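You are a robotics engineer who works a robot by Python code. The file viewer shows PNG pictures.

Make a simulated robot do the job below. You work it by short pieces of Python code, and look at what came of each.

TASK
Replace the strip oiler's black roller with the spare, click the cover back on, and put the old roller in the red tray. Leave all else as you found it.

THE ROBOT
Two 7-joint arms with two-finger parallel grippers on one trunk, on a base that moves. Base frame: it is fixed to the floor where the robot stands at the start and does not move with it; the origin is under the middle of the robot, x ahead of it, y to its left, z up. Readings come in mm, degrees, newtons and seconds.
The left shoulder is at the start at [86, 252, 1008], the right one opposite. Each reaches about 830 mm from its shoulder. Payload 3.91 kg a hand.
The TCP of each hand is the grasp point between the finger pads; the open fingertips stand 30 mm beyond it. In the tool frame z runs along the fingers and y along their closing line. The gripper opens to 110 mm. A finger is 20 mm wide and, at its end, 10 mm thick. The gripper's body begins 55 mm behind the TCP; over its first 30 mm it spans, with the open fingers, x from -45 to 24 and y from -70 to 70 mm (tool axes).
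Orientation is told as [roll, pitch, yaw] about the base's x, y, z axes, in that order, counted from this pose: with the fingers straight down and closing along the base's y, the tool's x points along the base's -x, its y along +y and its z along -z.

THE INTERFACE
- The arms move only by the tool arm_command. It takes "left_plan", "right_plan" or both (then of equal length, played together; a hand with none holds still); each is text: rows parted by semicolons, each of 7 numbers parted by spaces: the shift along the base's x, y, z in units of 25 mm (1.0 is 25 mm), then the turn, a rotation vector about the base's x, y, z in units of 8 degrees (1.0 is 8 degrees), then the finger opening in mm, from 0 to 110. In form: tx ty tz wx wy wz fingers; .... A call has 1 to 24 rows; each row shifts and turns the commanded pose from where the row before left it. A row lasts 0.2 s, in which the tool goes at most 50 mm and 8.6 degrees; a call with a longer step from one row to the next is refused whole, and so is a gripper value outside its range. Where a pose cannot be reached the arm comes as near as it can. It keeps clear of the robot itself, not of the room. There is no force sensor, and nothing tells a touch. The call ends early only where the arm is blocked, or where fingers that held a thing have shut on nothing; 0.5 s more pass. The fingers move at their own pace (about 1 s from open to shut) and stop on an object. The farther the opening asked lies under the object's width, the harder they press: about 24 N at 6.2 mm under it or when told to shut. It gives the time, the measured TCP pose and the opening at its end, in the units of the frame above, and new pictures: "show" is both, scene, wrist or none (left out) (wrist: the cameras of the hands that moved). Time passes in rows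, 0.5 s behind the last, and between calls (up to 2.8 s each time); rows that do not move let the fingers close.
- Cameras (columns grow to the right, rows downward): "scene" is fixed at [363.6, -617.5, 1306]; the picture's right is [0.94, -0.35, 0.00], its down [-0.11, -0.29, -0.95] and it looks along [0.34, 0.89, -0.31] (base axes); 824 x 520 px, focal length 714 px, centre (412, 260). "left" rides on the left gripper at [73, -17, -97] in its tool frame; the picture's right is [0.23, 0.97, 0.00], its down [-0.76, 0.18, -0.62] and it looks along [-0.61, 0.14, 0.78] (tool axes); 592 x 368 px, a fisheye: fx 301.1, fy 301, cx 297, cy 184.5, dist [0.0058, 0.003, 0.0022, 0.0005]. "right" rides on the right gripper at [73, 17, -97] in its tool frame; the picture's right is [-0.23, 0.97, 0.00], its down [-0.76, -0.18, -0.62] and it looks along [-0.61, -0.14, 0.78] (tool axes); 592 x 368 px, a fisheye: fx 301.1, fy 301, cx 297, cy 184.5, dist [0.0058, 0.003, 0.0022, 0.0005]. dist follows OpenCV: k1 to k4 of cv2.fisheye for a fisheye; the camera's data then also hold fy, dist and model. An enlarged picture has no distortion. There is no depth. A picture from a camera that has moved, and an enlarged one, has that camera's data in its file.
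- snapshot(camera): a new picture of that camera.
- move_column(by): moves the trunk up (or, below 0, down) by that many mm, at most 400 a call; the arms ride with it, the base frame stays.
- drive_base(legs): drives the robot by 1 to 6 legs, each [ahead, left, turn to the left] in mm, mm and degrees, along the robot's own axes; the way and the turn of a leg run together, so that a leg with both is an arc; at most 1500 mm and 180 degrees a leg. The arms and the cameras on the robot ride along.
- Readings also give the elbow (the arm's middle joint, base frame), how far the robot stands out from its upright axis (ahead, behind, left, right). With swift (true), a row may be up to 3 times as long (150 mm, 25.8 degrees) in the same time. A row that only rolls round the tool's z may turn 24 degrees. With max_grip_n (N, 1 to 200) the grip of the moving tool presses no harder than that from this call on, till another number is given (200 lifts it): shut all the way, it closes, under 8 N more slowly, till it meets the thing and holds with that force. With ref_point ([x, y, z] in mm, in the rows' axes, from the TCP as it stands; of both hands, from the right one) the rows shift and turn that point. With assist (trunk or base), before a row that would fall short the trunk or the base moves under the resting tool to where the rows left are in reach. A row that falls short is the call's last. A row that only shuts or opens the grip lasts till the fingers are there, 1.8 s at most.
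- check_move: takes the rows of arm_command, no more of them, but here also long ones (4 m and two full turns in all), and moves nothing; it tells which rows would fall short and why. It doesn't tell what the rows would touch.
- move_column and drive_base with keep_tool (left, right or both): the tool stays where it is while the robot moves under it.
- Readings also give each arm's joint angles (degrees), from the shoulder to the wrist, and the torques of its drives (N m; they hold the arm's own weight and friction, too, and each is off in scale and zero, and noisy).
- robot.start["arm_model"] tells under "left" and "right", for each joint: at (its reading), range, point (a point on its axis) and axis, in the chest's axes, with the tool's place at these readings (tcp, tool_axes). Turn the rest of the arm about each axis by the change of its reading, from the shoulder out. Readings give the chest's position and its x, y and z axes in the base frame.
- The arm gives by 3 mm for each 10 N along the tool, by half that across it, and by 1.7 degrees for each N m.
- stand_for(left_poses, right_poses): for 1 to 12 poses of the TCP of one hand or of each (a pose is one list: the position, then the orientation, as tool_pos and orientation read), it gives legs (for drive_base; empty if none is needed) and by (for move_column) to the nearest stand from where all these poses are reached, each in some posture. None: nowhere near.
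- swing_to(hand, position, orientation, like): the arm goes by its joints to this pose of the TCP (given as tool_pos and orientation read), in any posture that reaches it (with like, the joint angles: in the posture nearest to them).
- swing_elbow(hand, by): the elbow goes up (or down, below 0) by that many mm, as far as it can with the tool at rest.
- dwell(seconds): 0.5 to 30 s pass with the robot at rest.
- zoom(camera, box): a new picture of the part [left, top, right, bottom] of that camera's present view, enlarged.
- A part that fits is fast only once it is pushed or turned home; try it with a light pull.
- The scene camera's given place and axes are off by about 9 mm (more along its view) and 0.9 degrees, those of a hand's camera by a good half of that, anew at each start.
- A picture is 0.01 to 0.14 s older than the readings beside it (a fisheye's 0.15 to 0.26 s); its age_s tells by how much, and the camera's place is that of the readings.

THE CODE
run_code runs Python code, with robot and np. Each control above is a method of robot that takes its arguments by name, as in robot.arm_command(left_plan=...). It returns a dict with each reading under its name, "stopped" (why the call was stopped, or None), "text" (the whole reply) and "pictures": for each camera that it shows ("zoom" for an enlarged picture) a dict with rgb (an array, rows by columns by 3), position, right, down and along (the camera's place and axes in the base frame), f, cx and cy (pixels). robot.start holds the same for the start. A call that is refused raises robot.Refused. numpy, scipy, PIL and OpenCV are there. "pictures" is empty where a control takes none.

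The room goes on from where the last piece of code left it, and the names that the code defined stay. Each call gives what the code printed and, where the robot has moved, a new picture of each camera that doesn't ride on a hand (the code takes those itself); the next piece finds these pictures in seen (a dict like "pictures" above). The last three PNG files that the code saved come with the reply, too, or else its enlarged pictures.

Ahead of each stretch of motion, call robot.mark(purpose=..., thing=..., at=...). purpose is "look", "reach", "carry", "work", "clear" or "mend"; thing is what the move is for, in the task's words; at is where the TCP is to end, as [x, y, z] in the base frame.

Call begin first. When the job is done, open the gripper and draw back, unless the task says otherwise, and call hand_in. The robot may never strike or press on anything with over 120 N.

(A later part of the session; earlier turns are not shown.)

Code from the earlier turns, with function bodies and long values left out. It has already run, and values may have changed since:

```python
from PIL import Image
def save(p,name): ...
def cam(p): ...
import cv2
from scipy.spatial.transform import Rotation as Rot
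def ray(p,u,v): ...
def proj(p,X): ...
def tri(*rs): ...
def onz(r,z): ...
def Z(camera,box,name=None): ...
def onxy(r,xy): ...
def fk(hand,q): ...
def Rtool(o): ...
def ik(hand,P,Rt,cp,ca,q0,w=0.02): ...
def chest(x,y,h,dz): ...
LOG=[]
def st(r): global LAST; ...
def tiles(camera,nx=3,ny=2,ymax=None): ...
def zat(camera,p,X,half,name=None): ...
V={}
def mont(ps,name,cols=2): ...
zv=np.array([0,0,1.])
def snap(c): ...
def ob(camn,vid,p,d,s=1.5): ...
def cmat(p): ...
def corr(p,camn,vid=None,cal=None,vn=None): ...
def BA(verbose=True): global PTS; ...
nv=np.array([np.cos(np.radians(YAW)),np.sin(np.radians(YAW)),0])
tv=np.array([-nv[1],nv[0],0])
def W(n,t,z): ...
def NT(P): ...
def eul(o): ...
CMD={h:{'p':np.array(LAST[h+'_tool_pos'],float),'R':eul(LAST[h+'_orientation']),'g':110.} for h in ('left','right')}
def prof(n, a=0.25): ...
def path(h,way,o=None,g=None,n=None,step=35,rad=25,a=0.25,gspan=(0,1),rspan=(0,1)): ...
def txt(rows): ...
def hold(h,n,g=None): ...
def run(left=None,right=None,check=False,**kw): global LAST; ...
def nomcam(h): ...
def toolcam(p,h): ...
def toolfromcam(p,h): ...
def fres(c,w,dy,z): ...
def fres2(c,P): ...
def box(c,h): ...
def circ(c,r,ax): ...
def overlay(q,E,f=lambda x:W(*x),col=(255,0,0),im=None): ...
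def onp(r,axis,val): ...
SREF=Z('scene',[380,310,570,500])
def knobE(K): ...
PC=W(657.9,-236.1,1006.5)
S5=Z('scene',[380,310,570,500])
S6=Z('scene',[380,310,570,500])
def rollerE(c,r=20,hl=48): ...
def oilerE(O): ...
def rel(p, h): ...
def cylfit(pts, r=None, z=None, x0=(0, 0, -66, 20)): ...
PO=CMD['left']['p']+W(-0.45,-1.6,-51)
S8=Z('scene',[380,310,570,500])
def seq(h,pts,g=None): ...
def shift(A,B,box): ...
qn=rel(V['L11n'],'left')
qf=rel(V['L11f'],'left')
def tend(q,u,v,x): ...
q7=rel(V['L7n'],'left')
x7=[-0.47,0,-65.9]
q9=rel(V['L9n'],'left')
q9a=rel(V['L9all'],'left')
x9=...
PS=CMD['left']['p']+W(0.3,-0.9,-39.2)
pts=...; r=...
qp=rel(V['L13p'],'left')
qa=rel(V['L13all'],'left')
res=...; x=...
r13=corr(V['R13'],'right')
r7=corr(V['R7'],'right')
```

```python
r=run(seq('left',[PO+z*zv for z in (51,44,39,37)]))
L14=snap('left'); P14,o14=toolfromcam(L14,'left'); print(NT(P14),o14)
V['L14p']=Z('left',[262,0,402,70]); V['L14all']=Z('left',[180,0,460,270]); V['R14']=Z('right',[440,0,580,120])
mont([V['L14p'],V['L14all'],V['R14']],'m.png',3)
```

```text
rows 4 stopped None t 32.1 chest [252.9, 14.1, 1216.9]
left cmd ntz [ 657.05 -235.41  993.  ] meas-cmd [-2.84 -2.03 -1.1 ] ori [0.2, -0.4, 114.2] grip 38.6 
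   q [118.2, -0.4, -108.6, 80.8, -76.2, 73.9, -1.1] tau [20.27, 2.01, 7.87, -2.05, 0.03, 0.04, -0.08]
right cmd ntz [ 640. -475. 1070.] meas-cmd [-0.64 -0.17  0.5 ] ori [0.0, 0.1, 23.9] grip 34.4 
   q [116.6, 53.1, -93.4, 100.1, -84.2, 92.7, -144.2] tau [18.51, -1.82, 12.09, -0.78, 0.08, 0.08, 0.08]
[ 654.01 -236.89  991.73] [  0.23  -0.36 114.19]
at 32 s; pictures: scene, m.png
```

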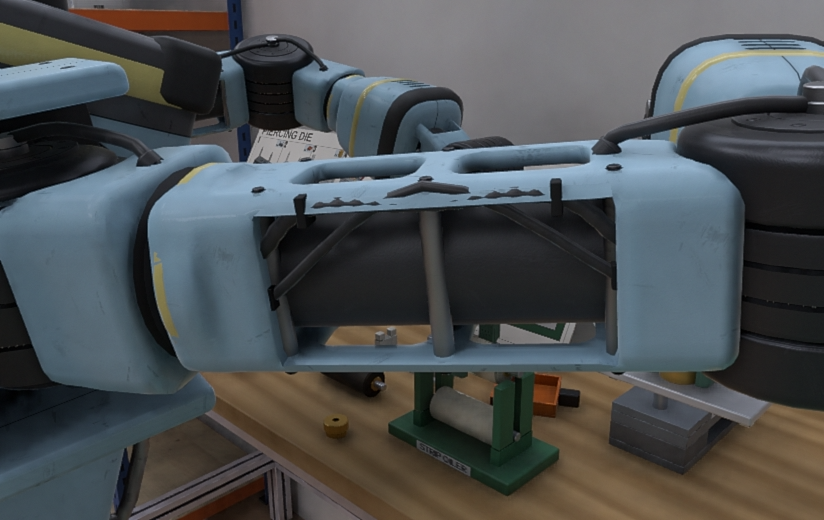

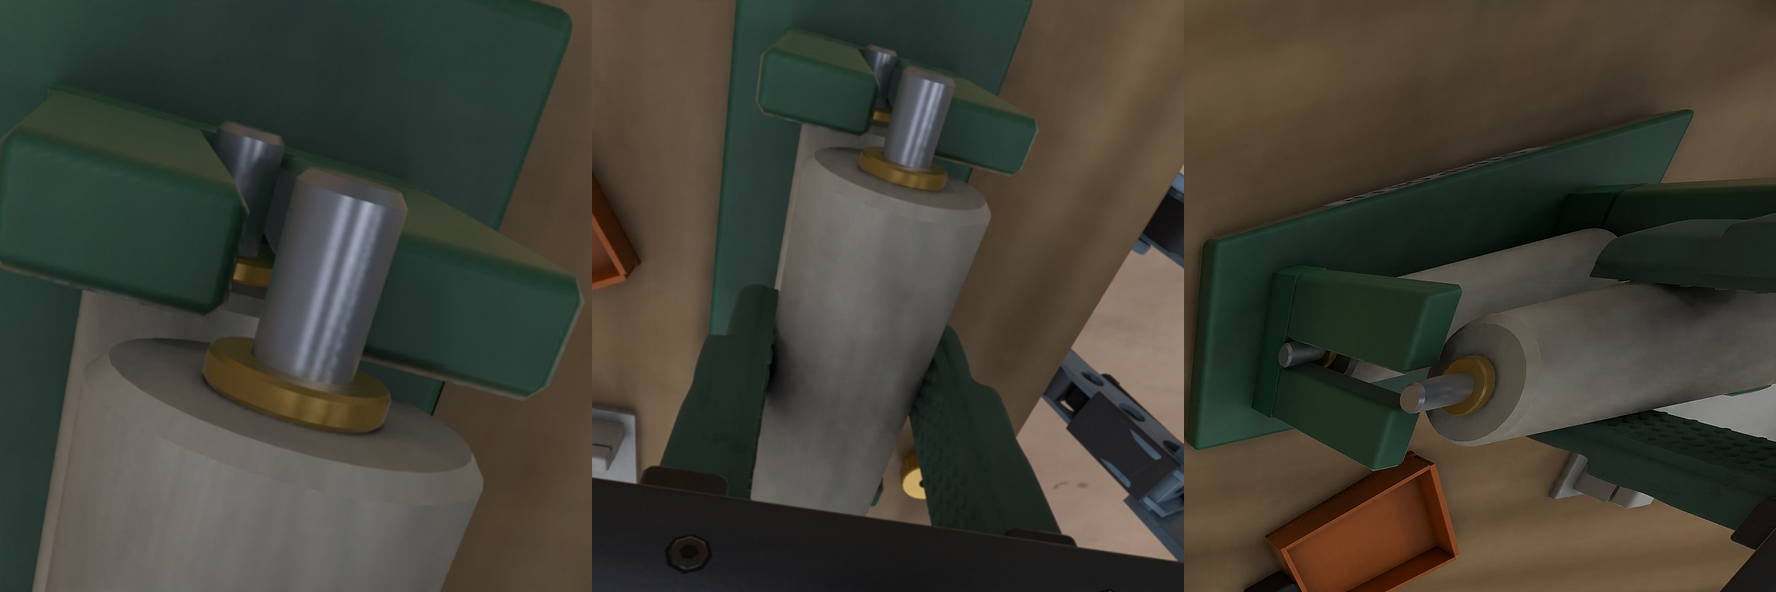

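```python
qp=rel(V['L14p'],'left'); qa=rel(V['L14all'],'left')
M={}
for k,(q,u,v) in {'inner A':(qp,100,294),'inner B':(qp,440,376),'outer a':(qa,168,82),'outer b':(qp,568,337),'outer b2':(qa,441,146),'slot a':(qp,238,250)}.items(): M[k]=onp(ray(q,u,v),2,-27.4); print(k,M[k])
dn=(M['outer a'][0]+M['outer b'][0])/2+0.2; dt=(M['inner A'][1]+M['inner B'][1])/2+1.5+49.65
print(dn,dt)
assert abs(dn)<2 and abs(dt)<2
PI=PO+W(dn,dt,0)
robot.mark(purpose='carry',thing="spare roller",at=list(PI))
r=run(seq('left',[PI+z*zv for z in (36,33,29,24,19)]))
V['L15all']=Z('left',[180,0,460,270]); V['R15']=Z('right',[440,0,580,120])
d=shift(V['L14all'],V['L15all'],(300,75,360,185)); print(d)
ok=abs(NT(r['left_tool_pos'])[2]-NT(CMD['left']['p'])[2]+1.2)<1.5 and np.hypot(d[0],d[1])<6
if ok:
    r=run(seq('left',[PI+z*zv for z in (14,7,2,-0.8,-1.3)]))
V['L16all']=Z('left',[180,0,460,270]); V['R16']=Z('right',[440,0,580,120]); S16=Z('scene',[380,310,570,500])
mont([V['L15all'],V['R15'],V['L16all'],V['R16']],'m.png',2); mont([S8,S16],'s.png',1)
```

```text
inner A [ 19.53 -49.51 -27.4 ]
inner B [-17.12 -49.96 -27.4 ]
outer a [ 31.1 -55.  -27.4]
outer b [-28.67 -56.39 -27.4 ]
outer b2 [-29.16 -56.54 -27.4 ]
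slot a [  6.97 -56.28 -27.4 ]
1.413251378512286 1.4173235212625457
rows 5 stopped None t 33.4 chest [251.5, 13.7, 1217.2]
left cmd ntz [ 658.46 -233.99  975.  ] meas-cmd [-2.61 -1.99 -1.  ] ori [0.2, -0.4, 114.2] grip 38.6 
   q [116.6, -0.3, -109.6, 80.6, -77.4, 72.7, -1.1] tau [20.21, 2.36, 6.28, -2.37, -0.28, 0.66, -0.12]
right cmd ntz [ 640. -475. 1070.] meas-cmd [-0.07  1.11 -0.3 ] ori [0.0, 0.1, 23.9] grip 34.4 
   q [116.6, 53.1, -93.4, 100.1, -84.2, 92.7, -144.2] tau [18.71, -1.77, 12.18, -0.79, 0.12, 0.12, 0.04]
[0.16 0.11 0.96]
rows 5 stopped None t 34.6 chest [252.6, 13.9, 1217.6]
left cmd ntz [ 658.46 -233.99  954.7 ] meas-cmd [-1.29 -1.49  0.7 ] ori [0.2, -0.4, 114.2] grip 38.6 
   q [114.7, -0.8, -110.8, 79.8, -78.8, 71.3, -1.1] tau [20.02, 2.77, 6.07, -2.96, -0.6, 0.62, -0.12]
right cmd ntz [ 640. -475. 1070.] meas-cmd [-0.4   1.37  0.1 ] ori [0.0, 0.1, 23.9] grip 34.4 
   q [116.6, 53.1, -93.4, 100.1, -84.2, 92.7, -144.2] tau [18.31, -1.77, 12.09, -0.77, 0.09, 0.08, 0.08]
at 35 s; pictures: scene, m.png, s.png
```

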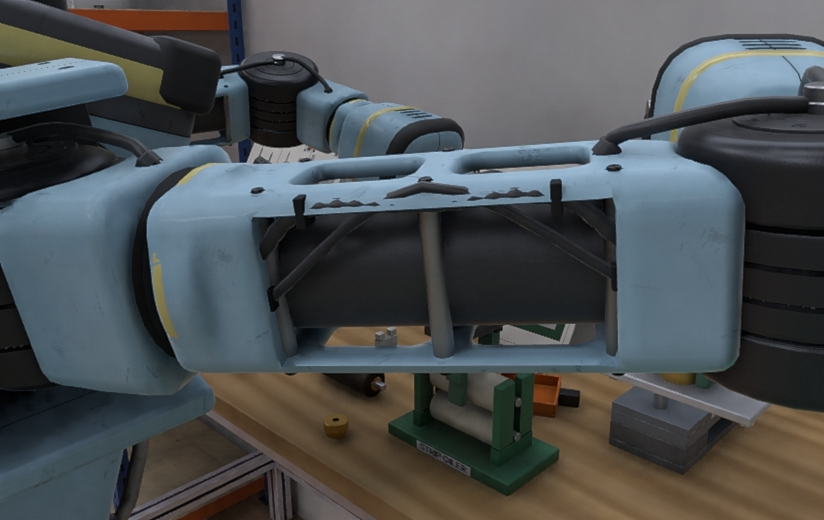

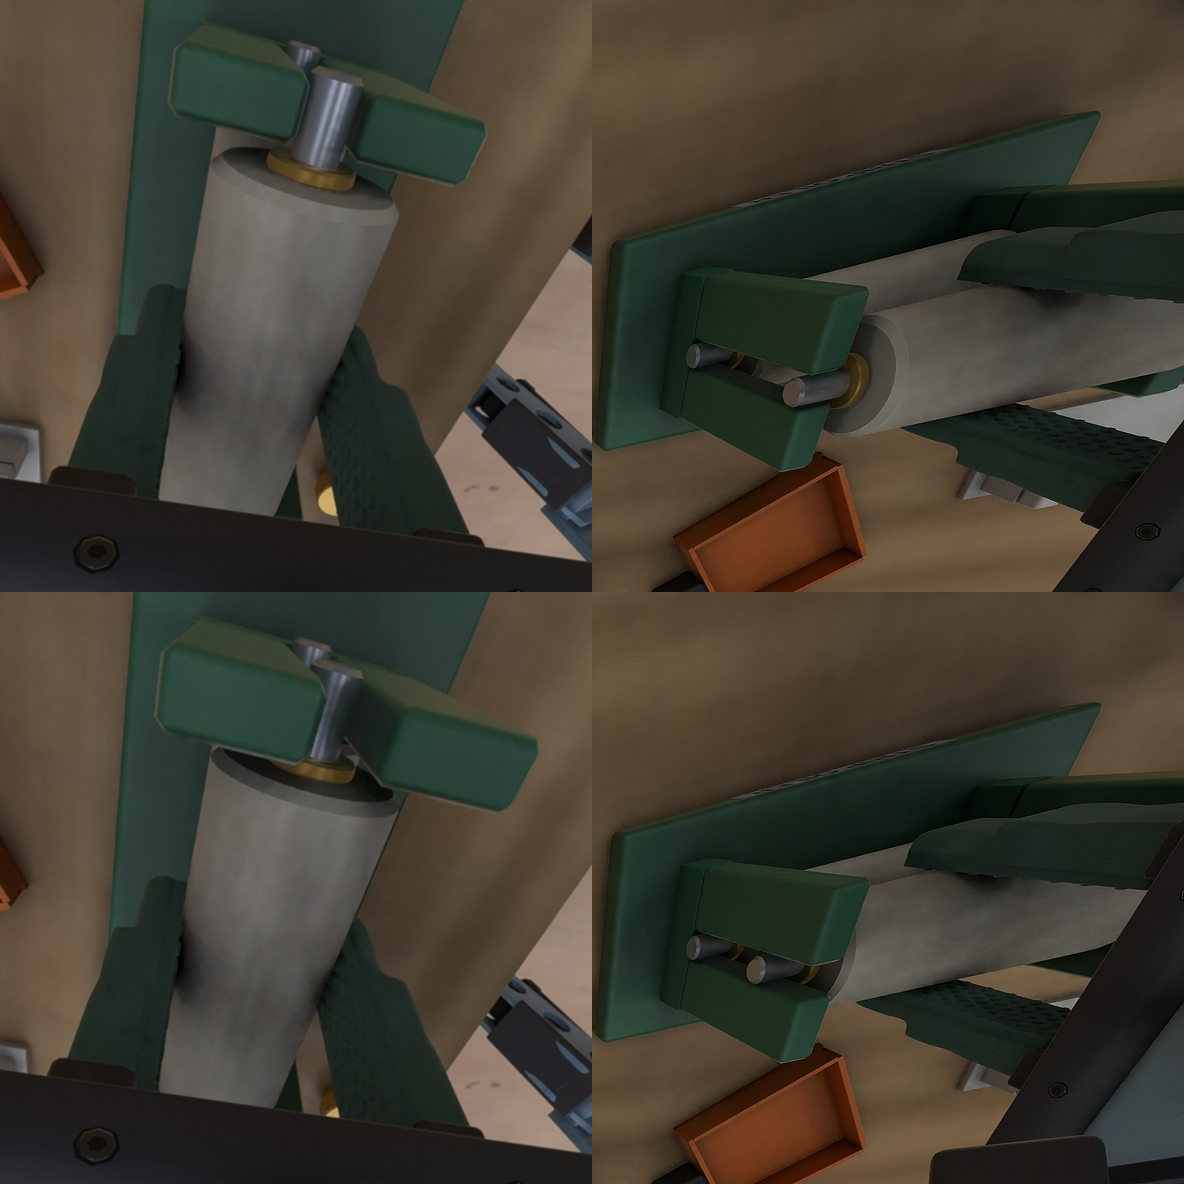

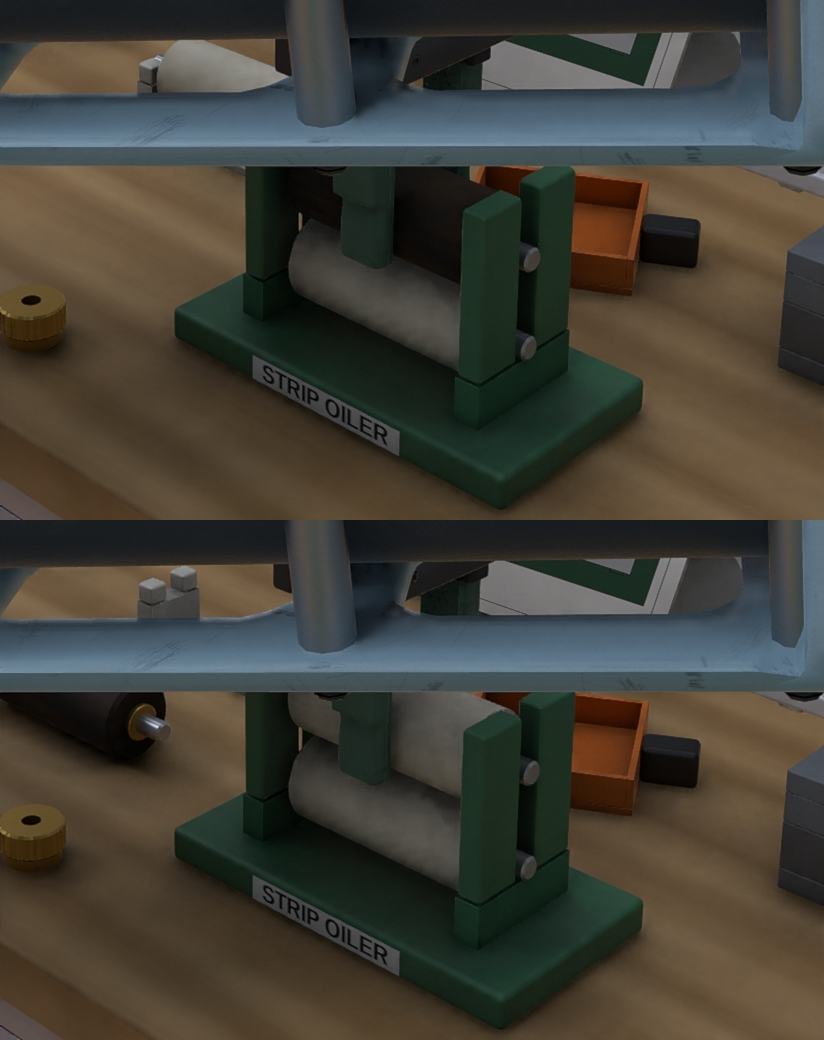

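```python
def jac(h,r):
    q=np.array(r[h+'_joint angles'],float); ca=np.array(r['chest axes']).T; B=np.array([nv,tv,zv])@ca
    p,R,_=fk(h,q); J=[]
    for i in range(7):
        q2=q.copy(); q2[i]+=0.01; p2,R2_,_=fk(h,q2)
        J.append(np.r_[B@(p2-p)/1000,B@Rot.from_matrix(R2_@R.T@np.linalg.inv(R@R.T)).as_rotvec()]/np.radians(0.01))
    return np.array(J)
def wrench(h,r,r0):
    J=jac(h,r); d=np.array(r[h+'_joint torques'])-r0[h+'_joint torques']; w=1/np.array([.4,.4,.3,.3,.04,.04,.03])
    F=np.linalg.lstsq(J*w[:,None],-d*w,rcond=None)[0]; F3=np.linalg.lstsq(J[:,:3]*w[:,None],-d*w,rcond=None)[0]
    return F,F3
for i,l in enumerate(LOG): print(i,l['time_s'],NT(l['left_tool_pos']))
print(wrench('left',LOG[-2],LOG[-3])); print(wrench('left',LOG[-1],LOG[-3])); print(wrench('left',LOG[-1],LOG[7]))
print(shift(S8,S16,(520,245,545,272)),shift(S8,S16,(516,335,540,362)),shift(S8,S16,(250,350,400,460)))
a=Z('scene',[420,375,530,445]); bb=Z('right',[470,30,550,110]); cc=Z('left',[300,20,380,100])
save(a,'s.png'); mont([bb,cc],'m.png')
```

```text
0 3.1 [ 512.28   -2.83 1273.1 ]
1 5.2 [ 716.54   23.28 1274.3 ]
2 8.7 [ 659.37   13.84 1118.3 ]
3 10.1 [ 659.28   13.88 1118.6 ]
4 11.0 [ 659.29   13.66 1118.4 ]
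5 12.1 [ 659.47   13.8  1118.5 ]
6 15.8 [ 656.11 -233.46 1004.  ]
7 18.1 [ 654.3  -237.26  955.3 ]
8 21.6 [657.27 -22.14 901.7 ]
9 22.9 [661.1  -18.49 891.7 ]
10 25.9 [764.63 -35.43 943.  ]
11 27.9 [766.11 -35.55 904.1 ]
12 31.0 [ 654.57 -237.38 1010.7 ]
13 32.1 [ 654.22 -237.44  991.9 ]
14 33.4 [ 655.86 -235.98  974.  ]
15 34.6 [ 657.18 -235.48  955.4 ]
(array([-1.72, -0.15,  1.65, -0.6 , -0.02,  0.04]), array([-1.52, -3.22,  1.32]))
(array([-3.47,  0.81,  2.76, -0.75, -0.02,  0.04]), array([-3.26, -3.01,  2.24]))
(array([-6.44,  2.87,  2.14, -1.19, -0.55,  0.11]), array([-3.69, -3.26,  1.04]))
[-0.29 -6.52  0.95] [0.03 0.04 0.99] [ 0.01 -0.01  0.99]
at 35 s; pictures: s.png, m.png
```

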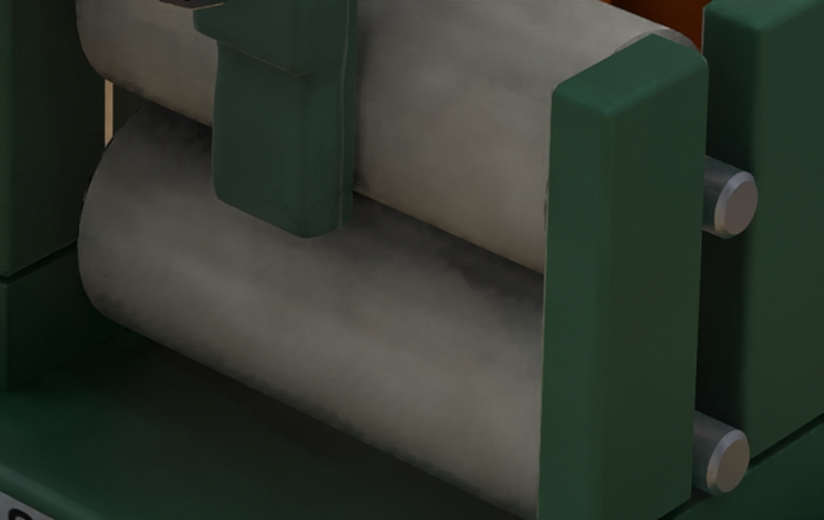

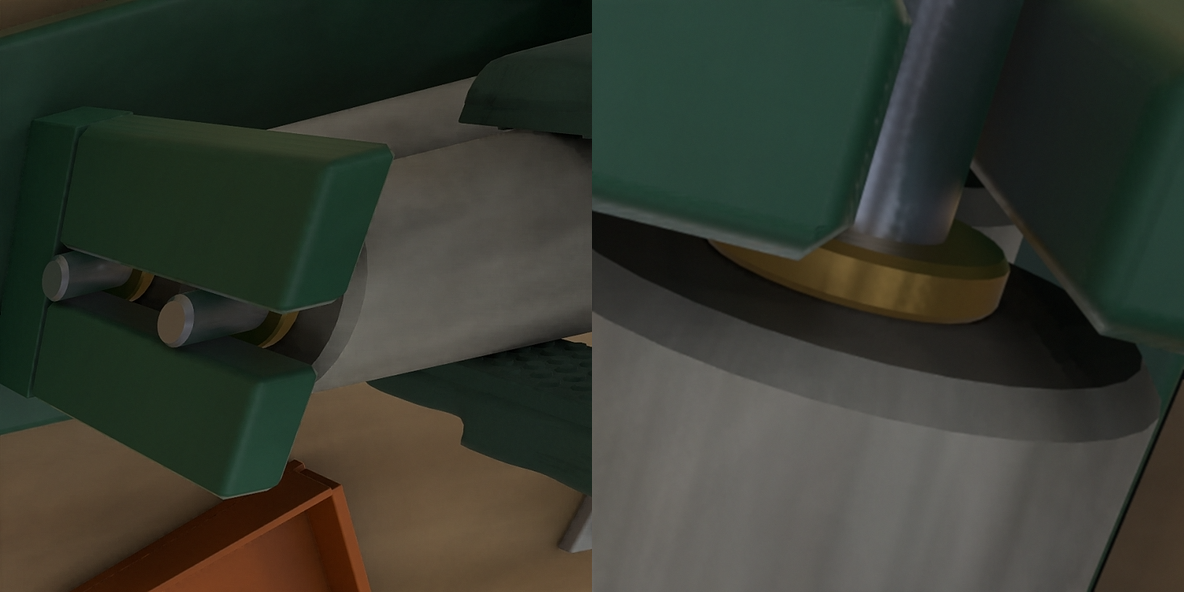

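```python
c0=CMD['left']['p']
r=run(seq('left',[c0+W(-0.7,-0.6,-2),c0+W(-0.8,-0.7,-3.6)]))
S17=Z('scene',[380,310,570,500]); print(shift(S8,S17,(520,245,545,272)),wrench('left',LOG[-1],LOG[13]))
a=Z('scene',[420,375,530,445]); save(a,'s.png')
```

```text
rows 2 stopped None t 35.1 chest [252.5, 14.4, 1217.7]
left cmd ntz [ 657.67 -234.69  951.1 ] meas-cmd [-1.2  -0.91  1.1 ] ori [0.1, -0.4, 114.2] grip 38.6 
   q [114.5, -1.0, -110.9, 79.7, -79.0, 71.1, -1.0] tau [17.36, 0.98, 5.73, -2.23, -0.33, -0.08, -0.1]
right cmd ntz [ 640. -475. 1070.] meas-cmd [-1.16  1.38  1.8 ] ori [-0.1, 0.1, 23.9] grip 34.4 
   q [116.6, 53.1, -93.4, 100.1, -84.2, 92.7, -144.2] tau [17.97, -2.1, 12.07, -0.83, 0.07, 0.05, 0.04]
[-0.65 -1.38  0.95] (array([-2.18,  4.53,  8.31, -0.76, -0.04,  0.02]), array([-1.83,  0.68,  7.75]))
at 35 s; pictures: scene, s.png
```

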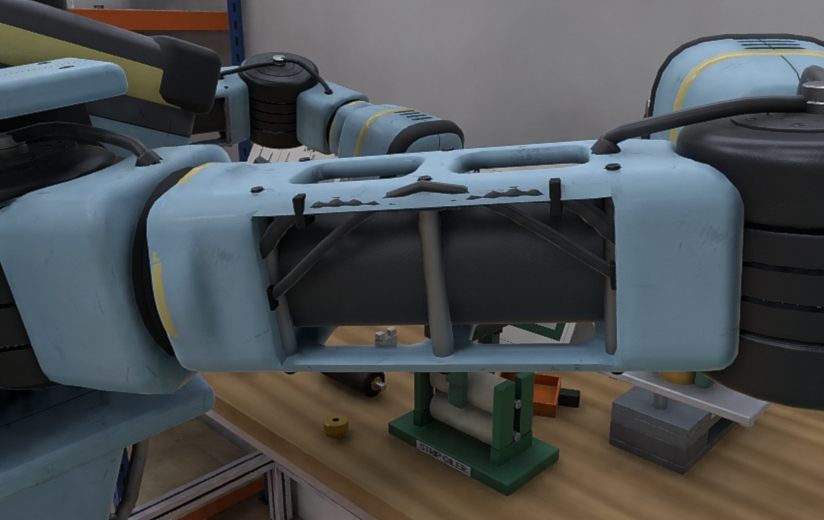

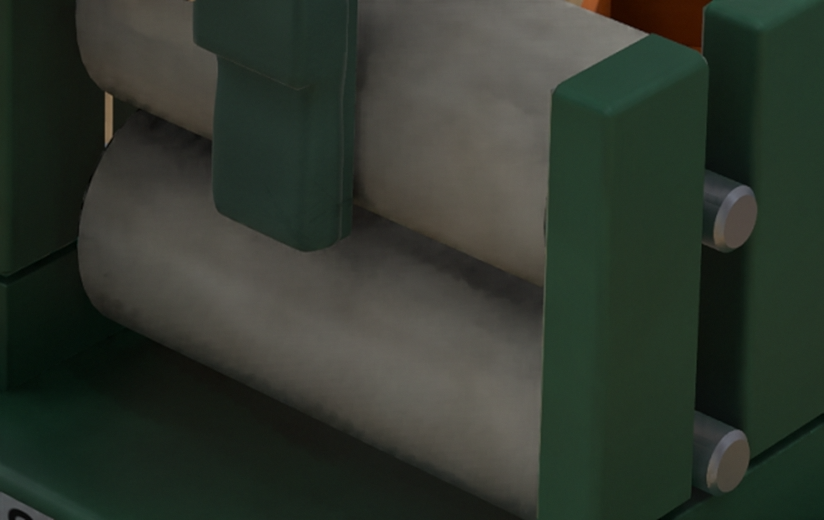

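```python
robot.mark(purpose='clear',thing="spare roller",at=list(CMD['left']['p']+70*zv))
r=run(hold('left',1,56))
V['L18all']=Z('left',[180,0,460,270]); S18=Z('scene',[380,310,570,500]); print(shift(S8,S18,(520,245,545,272)))
c0=NT(CMD['left']['p'])
lrows=path('left',[W(c0[0],c0[1],1025),W(661,-50,1025),W(661.5,-21,975),W(661.5,-21,942)],n=14,rad=25,a=0.3)
rrows=hold('right',5)+path('right',[PC+60*zv,PC+21*zv],n=12,rad=20,a=0.4)+hold('right',1)
r=run(lrows,rrows,check=True)
if 'every row is in reach' in r['text']:
    robot.mark(purpose='carry',thing="strip oiler's cover",at=list(PC))
    r=run(lrows,rrows)
    R19=snap('right'); L19=snap('left'); print(NT(toolfromcam(R19,'right')[0]),toolfromcam(R19,'right')[1])
    V['R19l']=Z('right',[110,50,260,200]);V['R19r']=Z('right',[320,10,470,160]); S19=Z('scene',[380,310,570,500]); S19z=Z('scene',[480,345,560,400]); V['L19all']=Z('left',[190,0,430,230])
    mont([V['R6l'],V['R6r'],V['R19l'],V['R19r']],'m.png'); mont([S19,S19z],'s.png',1); mont([V['L18all'],V['L19all']],'m2.png')
```

```text
rows 1 stopped None t 35.8 chest [252.8, 14.4, 1217.6]
left cmd ntz [ 657.67 -234.69  951.1 ] meas-cmd [-0.91 -1.48 -0.1 ] ori [0.1, -0.4, 114.2] grip 55.6 
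   q [114.3, -1.0, -111.1, 79.6, -79.2, 71.0, -0.9] tau [20.09, 0.82, 7.35, -1.32, 0.09, -0.01, -0.07]
right cmd ntz [ 640. -475. 1070.] meas-cmd [-1.11  1.25  1.8 ] ori [0.0, 0.1, 23.9] grip 34.4 
   q [116.6, 53.1, -93.4, 100.1, -84.2, 92.7, -144.2] tau [18.48, -1.46, 12.04, -0.74, 0.06, 0.06, 0.07]
[-0.63 -1.4   0.95]
every row is in reach
rows 18 stopped None t 39.7 chest [252.2, 14.6, 1217.8]
left cmd ntz [661.5 -21.  942. ] meas-cmd [-1.54  0.94 -1.6 ] ori [0.0, -0.2, 114.2] grip 55.6 
   q [118.7, 34.3, -118.3, 112.8, -89.9, 66.4, -2.3] tau [17.54, 0.16, 7.38, -0.32, 0.04, 0.04, -0.12]
right cmd ntz [ 657.9 -236.1 1027.5] meas-cmd [-0.54  0.54  0.4 ] ori [-0.1, 0.1, 23.9] grip 34.4 
   q [112.1, 22.1, -94.4, 98.1, -86.3, 86.7, -115.5] tau [20.5, -0.43, 12.14, -0.94, 0.07, 0.05, 0.01]
[ 658.81 -236.66 1028.85] [-0.09 -0.02 23.94]
at 40 s; pictures: scene, m.png, s.png, m2.png
```

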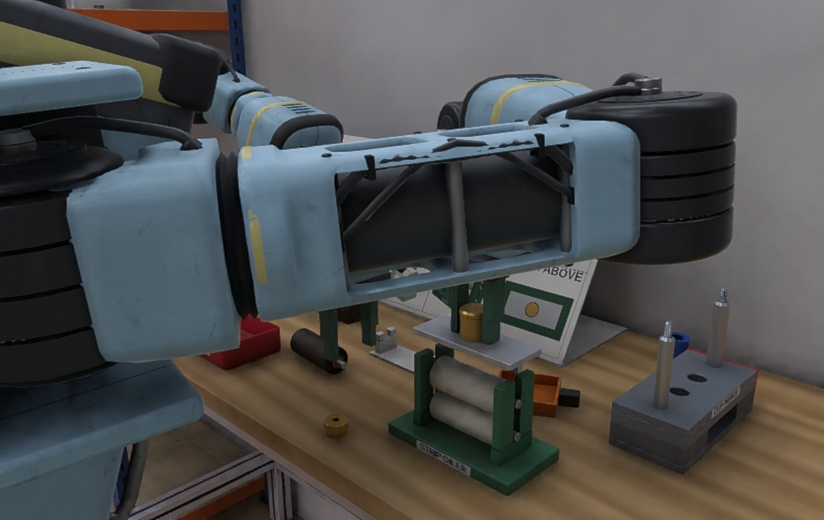

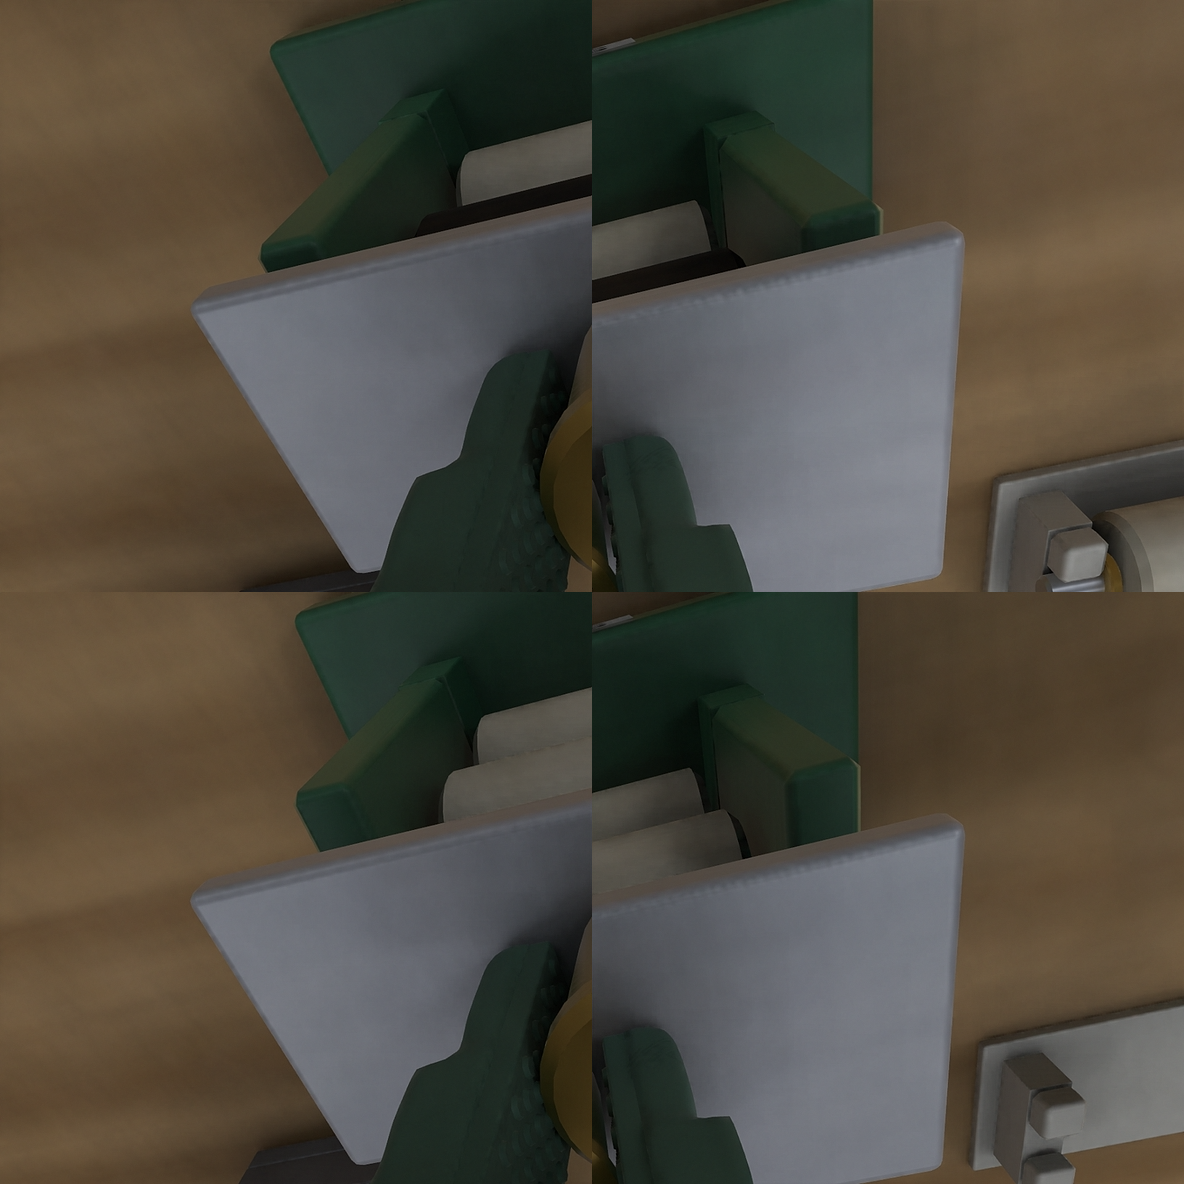

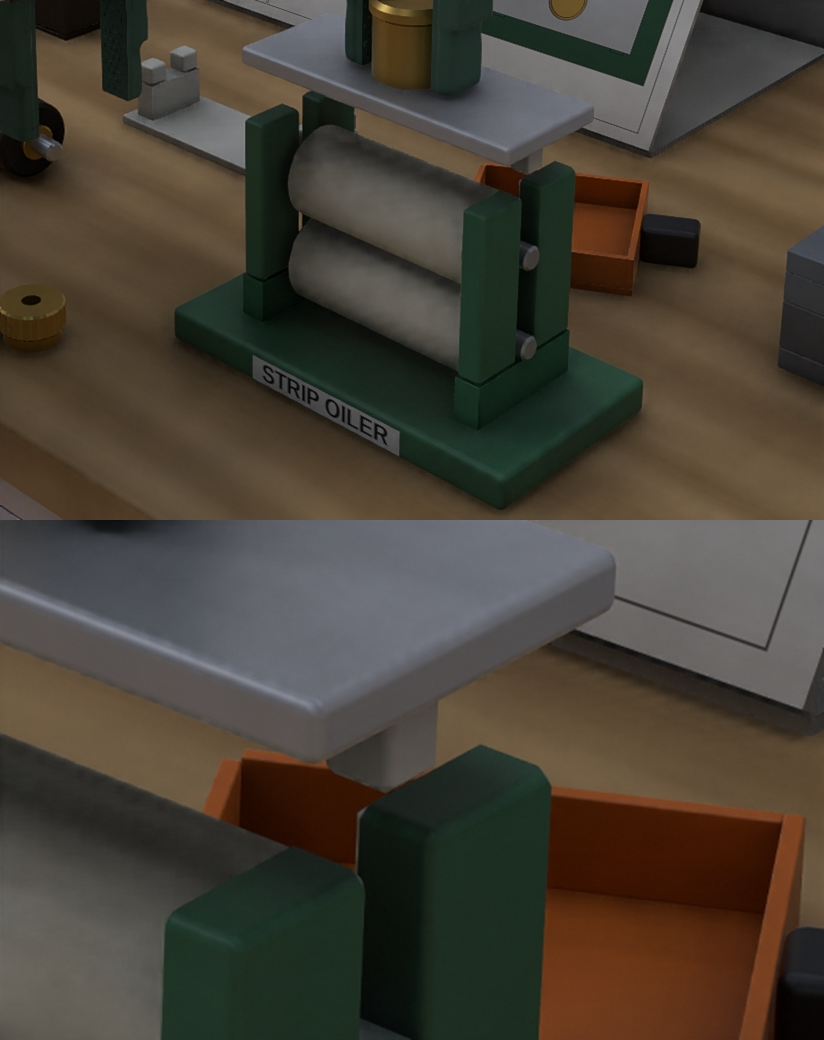

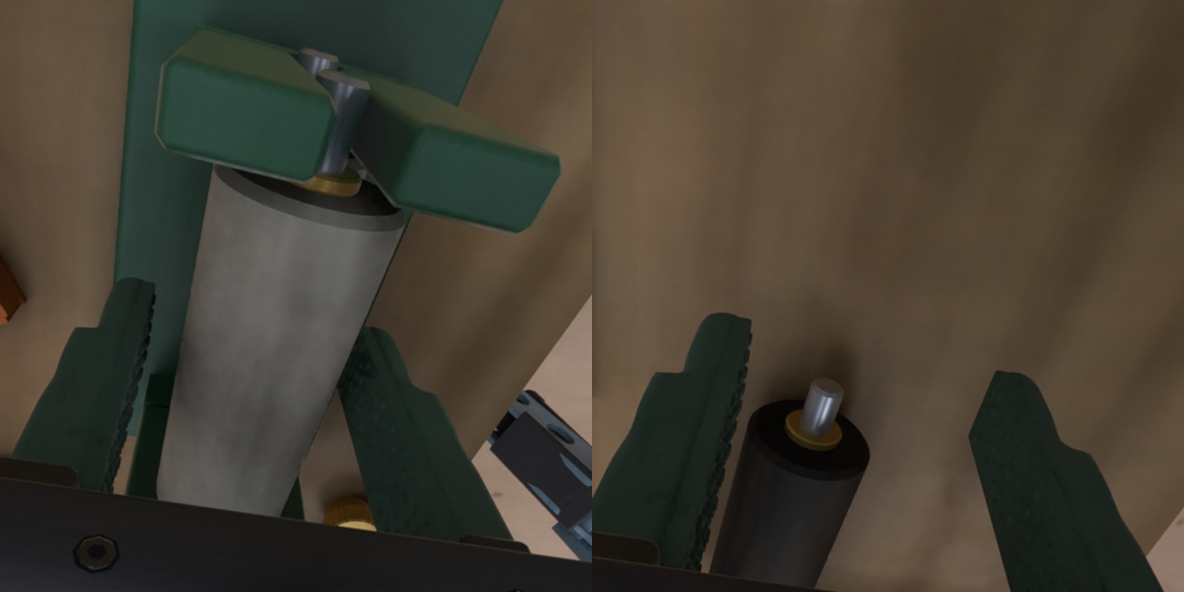

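```python
qa=corr(V['L19all'],'left')
xo,res=cylfit([(qa,155,430,None),(qa,120,570,None),(qa,278,458,None),(qa,224,585,None)],r=20,z=879,x0=(660,0,879,20)); print(xo,res)
print('axle end',onp(ray(qa,235,386),2,879))
So=Z('scene',[270,310,400,392]); L20=snap('left')
save(So,'s.png'); Image.fromarray(L20['rgb']).resize((1184,736),Image.LANCZOS).save('w.png')
print('oiler',shift(S5,S19,(250,350,400,460)),'nut',shift(S5,S19,(5,280,70,350)),'orange',shift(S5,S19,(600,200,710,300)))
```

```text
[666.78  -4.64 879.    20.  ] [-0.29 -0.38 -0.22 -0.48]
axle end [667.11   1.23 879.  ]
oiler [ 0.   -0.01  1.  ] nut [0.01 0.1  0.97] orange [-0.01 -0.01  1.  ]
at 40 s; pictures: s.png, w.png
```

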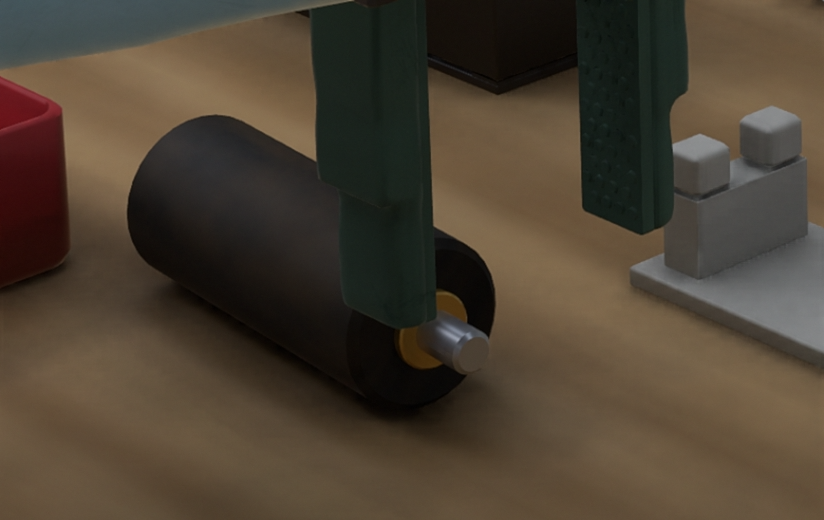

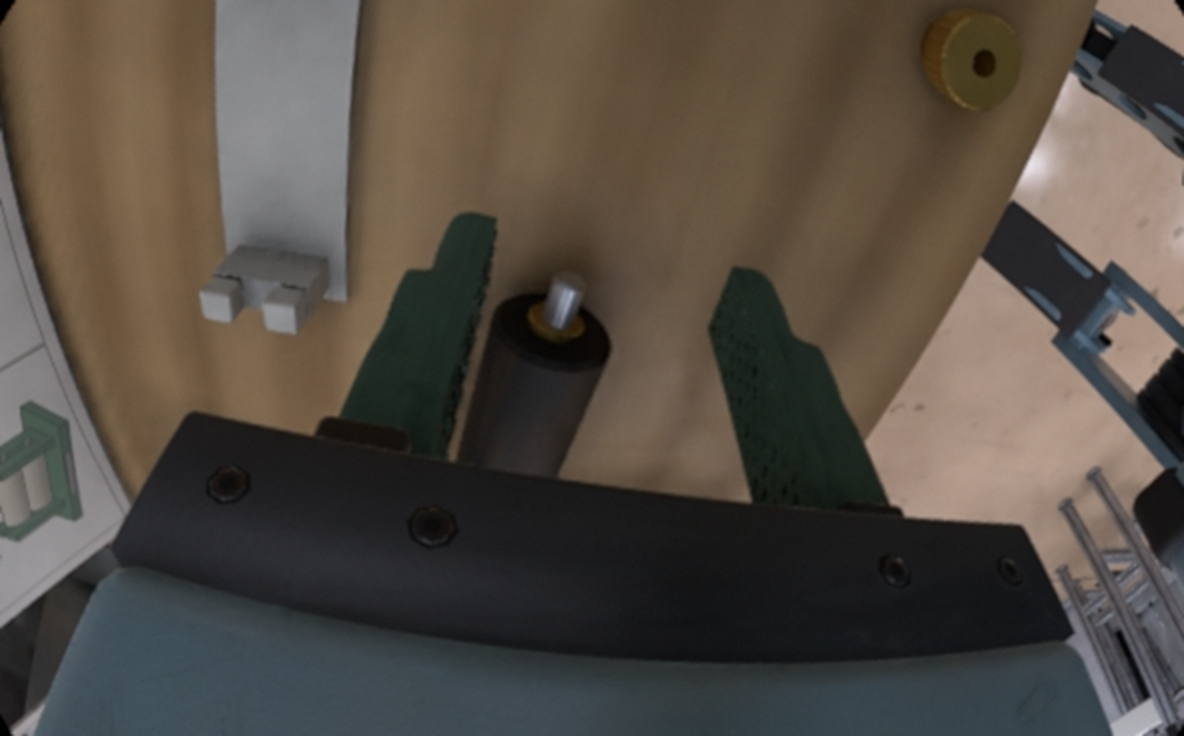

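```python
def relT(p,h,o=(0,0.05,23.9)):
    q=corr(toolcam(p,h),h); R=Rtool(o)
    for k in('position','right','down','along'): q[k]=R@q[k]
    q['rgb']=p['rgb']; return q
def ortho(q,z,n0,n1,t0,t1,s=8):
    N,T=np.meshgrid(np.arange(n0,n1,1/s),np.arange(t0,t1,1/s),indexing='ij')
    X=N[...,None]*nv+T[...,None]*tv+z*zv-q['position']
    u=q['cx']+q['f']*(X@q['right'])/(X@q['along']); v=q['cy']+q['f']*(X@q['down'])/(X@q['along'])
    return {'rgb':cv2.remap(q['rgb'],u.astype('f4'),v.astype('f4'),cv2.INTER_LINEAR)}
def coveroff(kl,kr,dz,name=None):
    ims=[]
    for k6,k,t0 in (('R6l',kl,-78),('R6r',kr,38)):
        A=ortho(relT(V[k6],'right'),965-1014.8,-42,-10,t0,t0+40); B=ortho(relT(V[k],'right'),965-1014.8-dz,-42,-10,t0,t0+40)
        d=shift(A,B,(85,70,235,125)); print('post rel. hand vs reference: dn %.2f dt %.2f q %.2f'%(d[1]/8,d[0]/8,d[2])); ims+=[A,B]
    if name: mont(ims,name)
coveroff('R19l','R19r',13.2,'m.png')
sq=corr(S19,'scene')
for bx,X in (((470,150,590,200),W(629,-304,981)),((236,72,300,105),W(629,-165,981))):
    d=shift(S6,S19,bx); J=np.array([proj(sq,X+a)-proj(sq,X) for a in (nv,tv,zv)]).T; print(d,J, 'n,t if dz=13.2:',np.linalg.solve(J[:,:2],d[:2]-J[:,2]*13.2))
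print('S5->S6',shift(S5,S6,(470,160,590,200)),shift(SREF,S5,(470,160,590,200)))
print('cover in hand',shift(V['R6l'],V['R19l'],(185,290,260,350)),shift(V['R6r'],V['R19r'],(320,215,385,280)))
```

```text
post rel. hand vs reference: dn -2.32 dt 2.67 q 0.99
post rel. hand vs reference: dn -2.34 dt 0.49 q 0.86
[ 18.94 -43.16   0.79] [[ 1.66 -2.15  0.1 ]
 [-0.87 -0.86 -2.44]] n,t if dz=13.2: [11.72  0.84]
[ 15.95 -28.     0.92] [[ 1.69 -1.68 -0.01]
 [-0.68 -0.67 -2.2 ]] n,t if dz=13.2: [ 3.95 -5.57]
S5->S6 [-358.1   107.93    0.91] [0.3  0.34 0.99]
cover in hand [-0.17 -0.01  0.98] [-0.56 -0.58  0.97]
at 40 s; pictures: m.png
```

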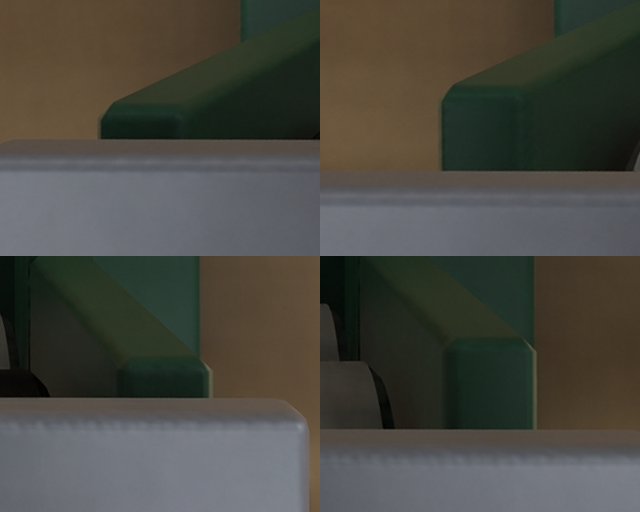

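```python
coveroff('R19l','R19r',15.8)
F0=LOG[-1]
PC2=PC+W(-1.7,1.3,0)
robot.mark(purpose='carry',thing="strip oiler's cover",at=list(PC2))
r=run(right=seq('right',[PC2+z*zv for z in (18,14.5,11.5,8.5,5.5)]))
V['R20l']=Z('right',[110,50,260,200]);V['R20r']=Z('right',[320,10,470,160]); S20=Z('scene',[380,310,570,500])
coveroff('R20l','R20r',0,'m.png'); print(wrench('right',LOG[-1],F0))
So2=Z('scene',[270,310,400,392]); print('old roller',shift(So,So2,(430,325,500,385)))
mont([S6,S20],'s.png',1)
```

```text
post rel. hand vs reference: dn -1.70 dt 1.30 q 0.99
post rel. hand vs reference: dn -1.71 dt 1.22 q 0.86
rows 5 stopped None t 41.0 chest [252.3, 14.5, 1217.8]
left cmd ntz [661.5 -21.  942. ] meas-cmd [-1.45  0.9  -1.8 ] ori [0.0, -0.2, 114.2] grip 55.6 
   q [118.7, 34.3, -118.3, 112.8, -89.9, 66.4, -2.3] tau [18.19, -0.1, 7.32, -0.37, 0.05, 0.12, -0.04]
right cmd ntz [ 656.2 -234.8 1012. ] meas-cmd [-0.37  0.47  1.5 ] ori [-0.1, 0.1, 23.9] grip 34.4 
   q [110.8, 21.9, -95.3, 98.5, -87.8, 85.6, -115.0] tau [20.23, 0.11, 12.24, -0.54, 0.28, 0.09, 0.14]
post rel. hand vs reference: dn -0.47 dt 0.76 q 0.99
post rel. hand vs reference: dn -0.40 dt -1.71 q 0.94
(array([ 2.86,  1.55, -0.3 , -0.34,  0.34,  0.13]), array([ 1.08, -0.2 , -0.23]))
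old roller [-0.01  0.01  1.  ]
at 41 s; pictures: scene, m.png, s.png
```

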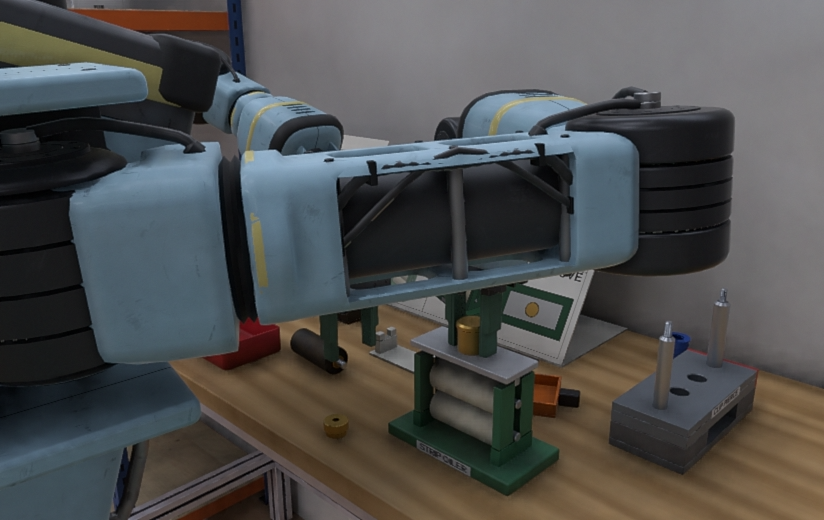

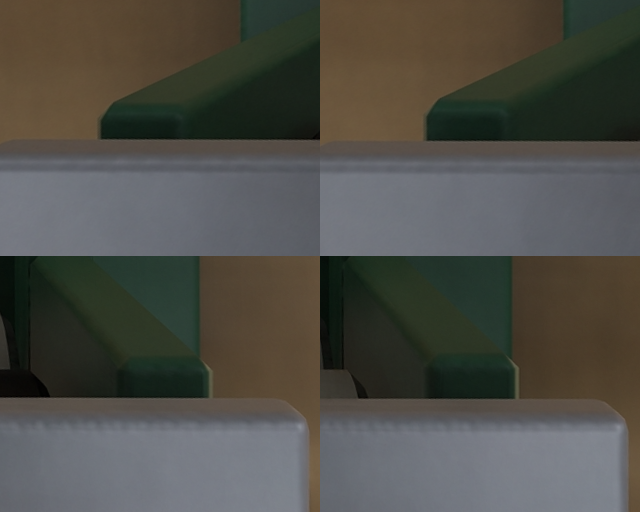

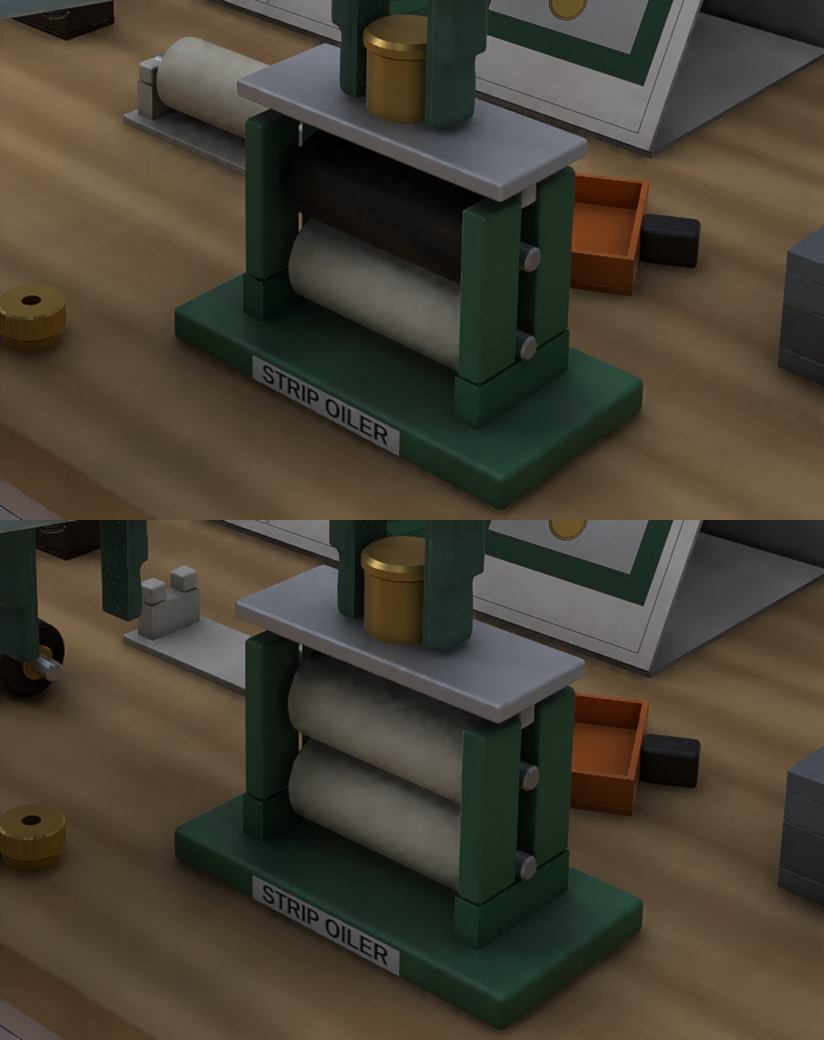

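```python
def lshift(A,B,box,m=25):
    l,t,r_,b_=box; l0=max(0,l-m); t0=max(0,t-m)
    cr=lambda P:{'rgb':np.ascontiguousarray(P['rgb'][t0:b_+m,l0:r_+m])}
    return shift(cr(A),cr(B),(l-l0,t-t0,r_-l0,b_-t0))
def seat(S): print('cover vs start (px; 2.4 px/mm): right',lshift(SREF,S,(480,192,525,214)),lshift(SREF,S,(560,145,592,172)),'left',lshift(SREF,S,(239,96,275,115)),'knob',lshift(SREF,S,(368,40,420,138)))
PC3=PC2+W(0,-0.6,0)
robot.mark(purpose='work',thing="strip oiler's cover",at=list(PC3))
r=run(right=seq('right',[PC3+z*zv for z in (2.5,0,-2.5,-5,-7,-8,-8)]))
S21=Z('scene',[380,310,570,500]); seat(S21); print(wrench('right',LOG[-1],F0))
V['R21l']=Z('right',[110,50,260,200]);V['R21r']=Z('right',[320,10,470,160])
mont([S5,S21],'s.png',1); mont([V['R5l'],V['R5r'],V['R21l'],V['R21r']],'m.png')
```

```text
rows 7 stopped None t 42.5 chest [251.1, 15.5, 1219.6]
left cmd ntz [661.5 -21.  942. ] meas-cmd [-1.53  0.72 -2.3 ] ori [0.0, -0.2, 114.2] grip 55.6 
   q [118.6, 34.3, -118.4, 112.7, -89.9, 66.4, -2.3] tau [17.34, -0.6, 7.27, -0.77, 0.06, 0.07, -0.07]
right cmd ntz [ 656.2 -235.4  998.5] meas-cmd [-0.69  0.12  9.3 ] ori [0.0, -0.1, 24.0] grip 34.4 
   q [110.0, 22.0, -95.6, 98.1, -88.6, 85.0, -115.2] tau [13.8, -1.5, 5.57, 0.04, -0.03, -0.42, 0.2]
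cover vs start (px; 2.4 px/mm): right [-0.49  0.21  0.99] [-0.34  0.36  0.98] left [1.64 0.08 0.95] knob [0.14 0.18 0.82]
(array([ 2.75, -1.64, 18.78, -0.05,  0.84,  0.19]), array([-1.49, -2.01, 18.89]))
at 43 s; pictures: scene, s.png, m.png
```

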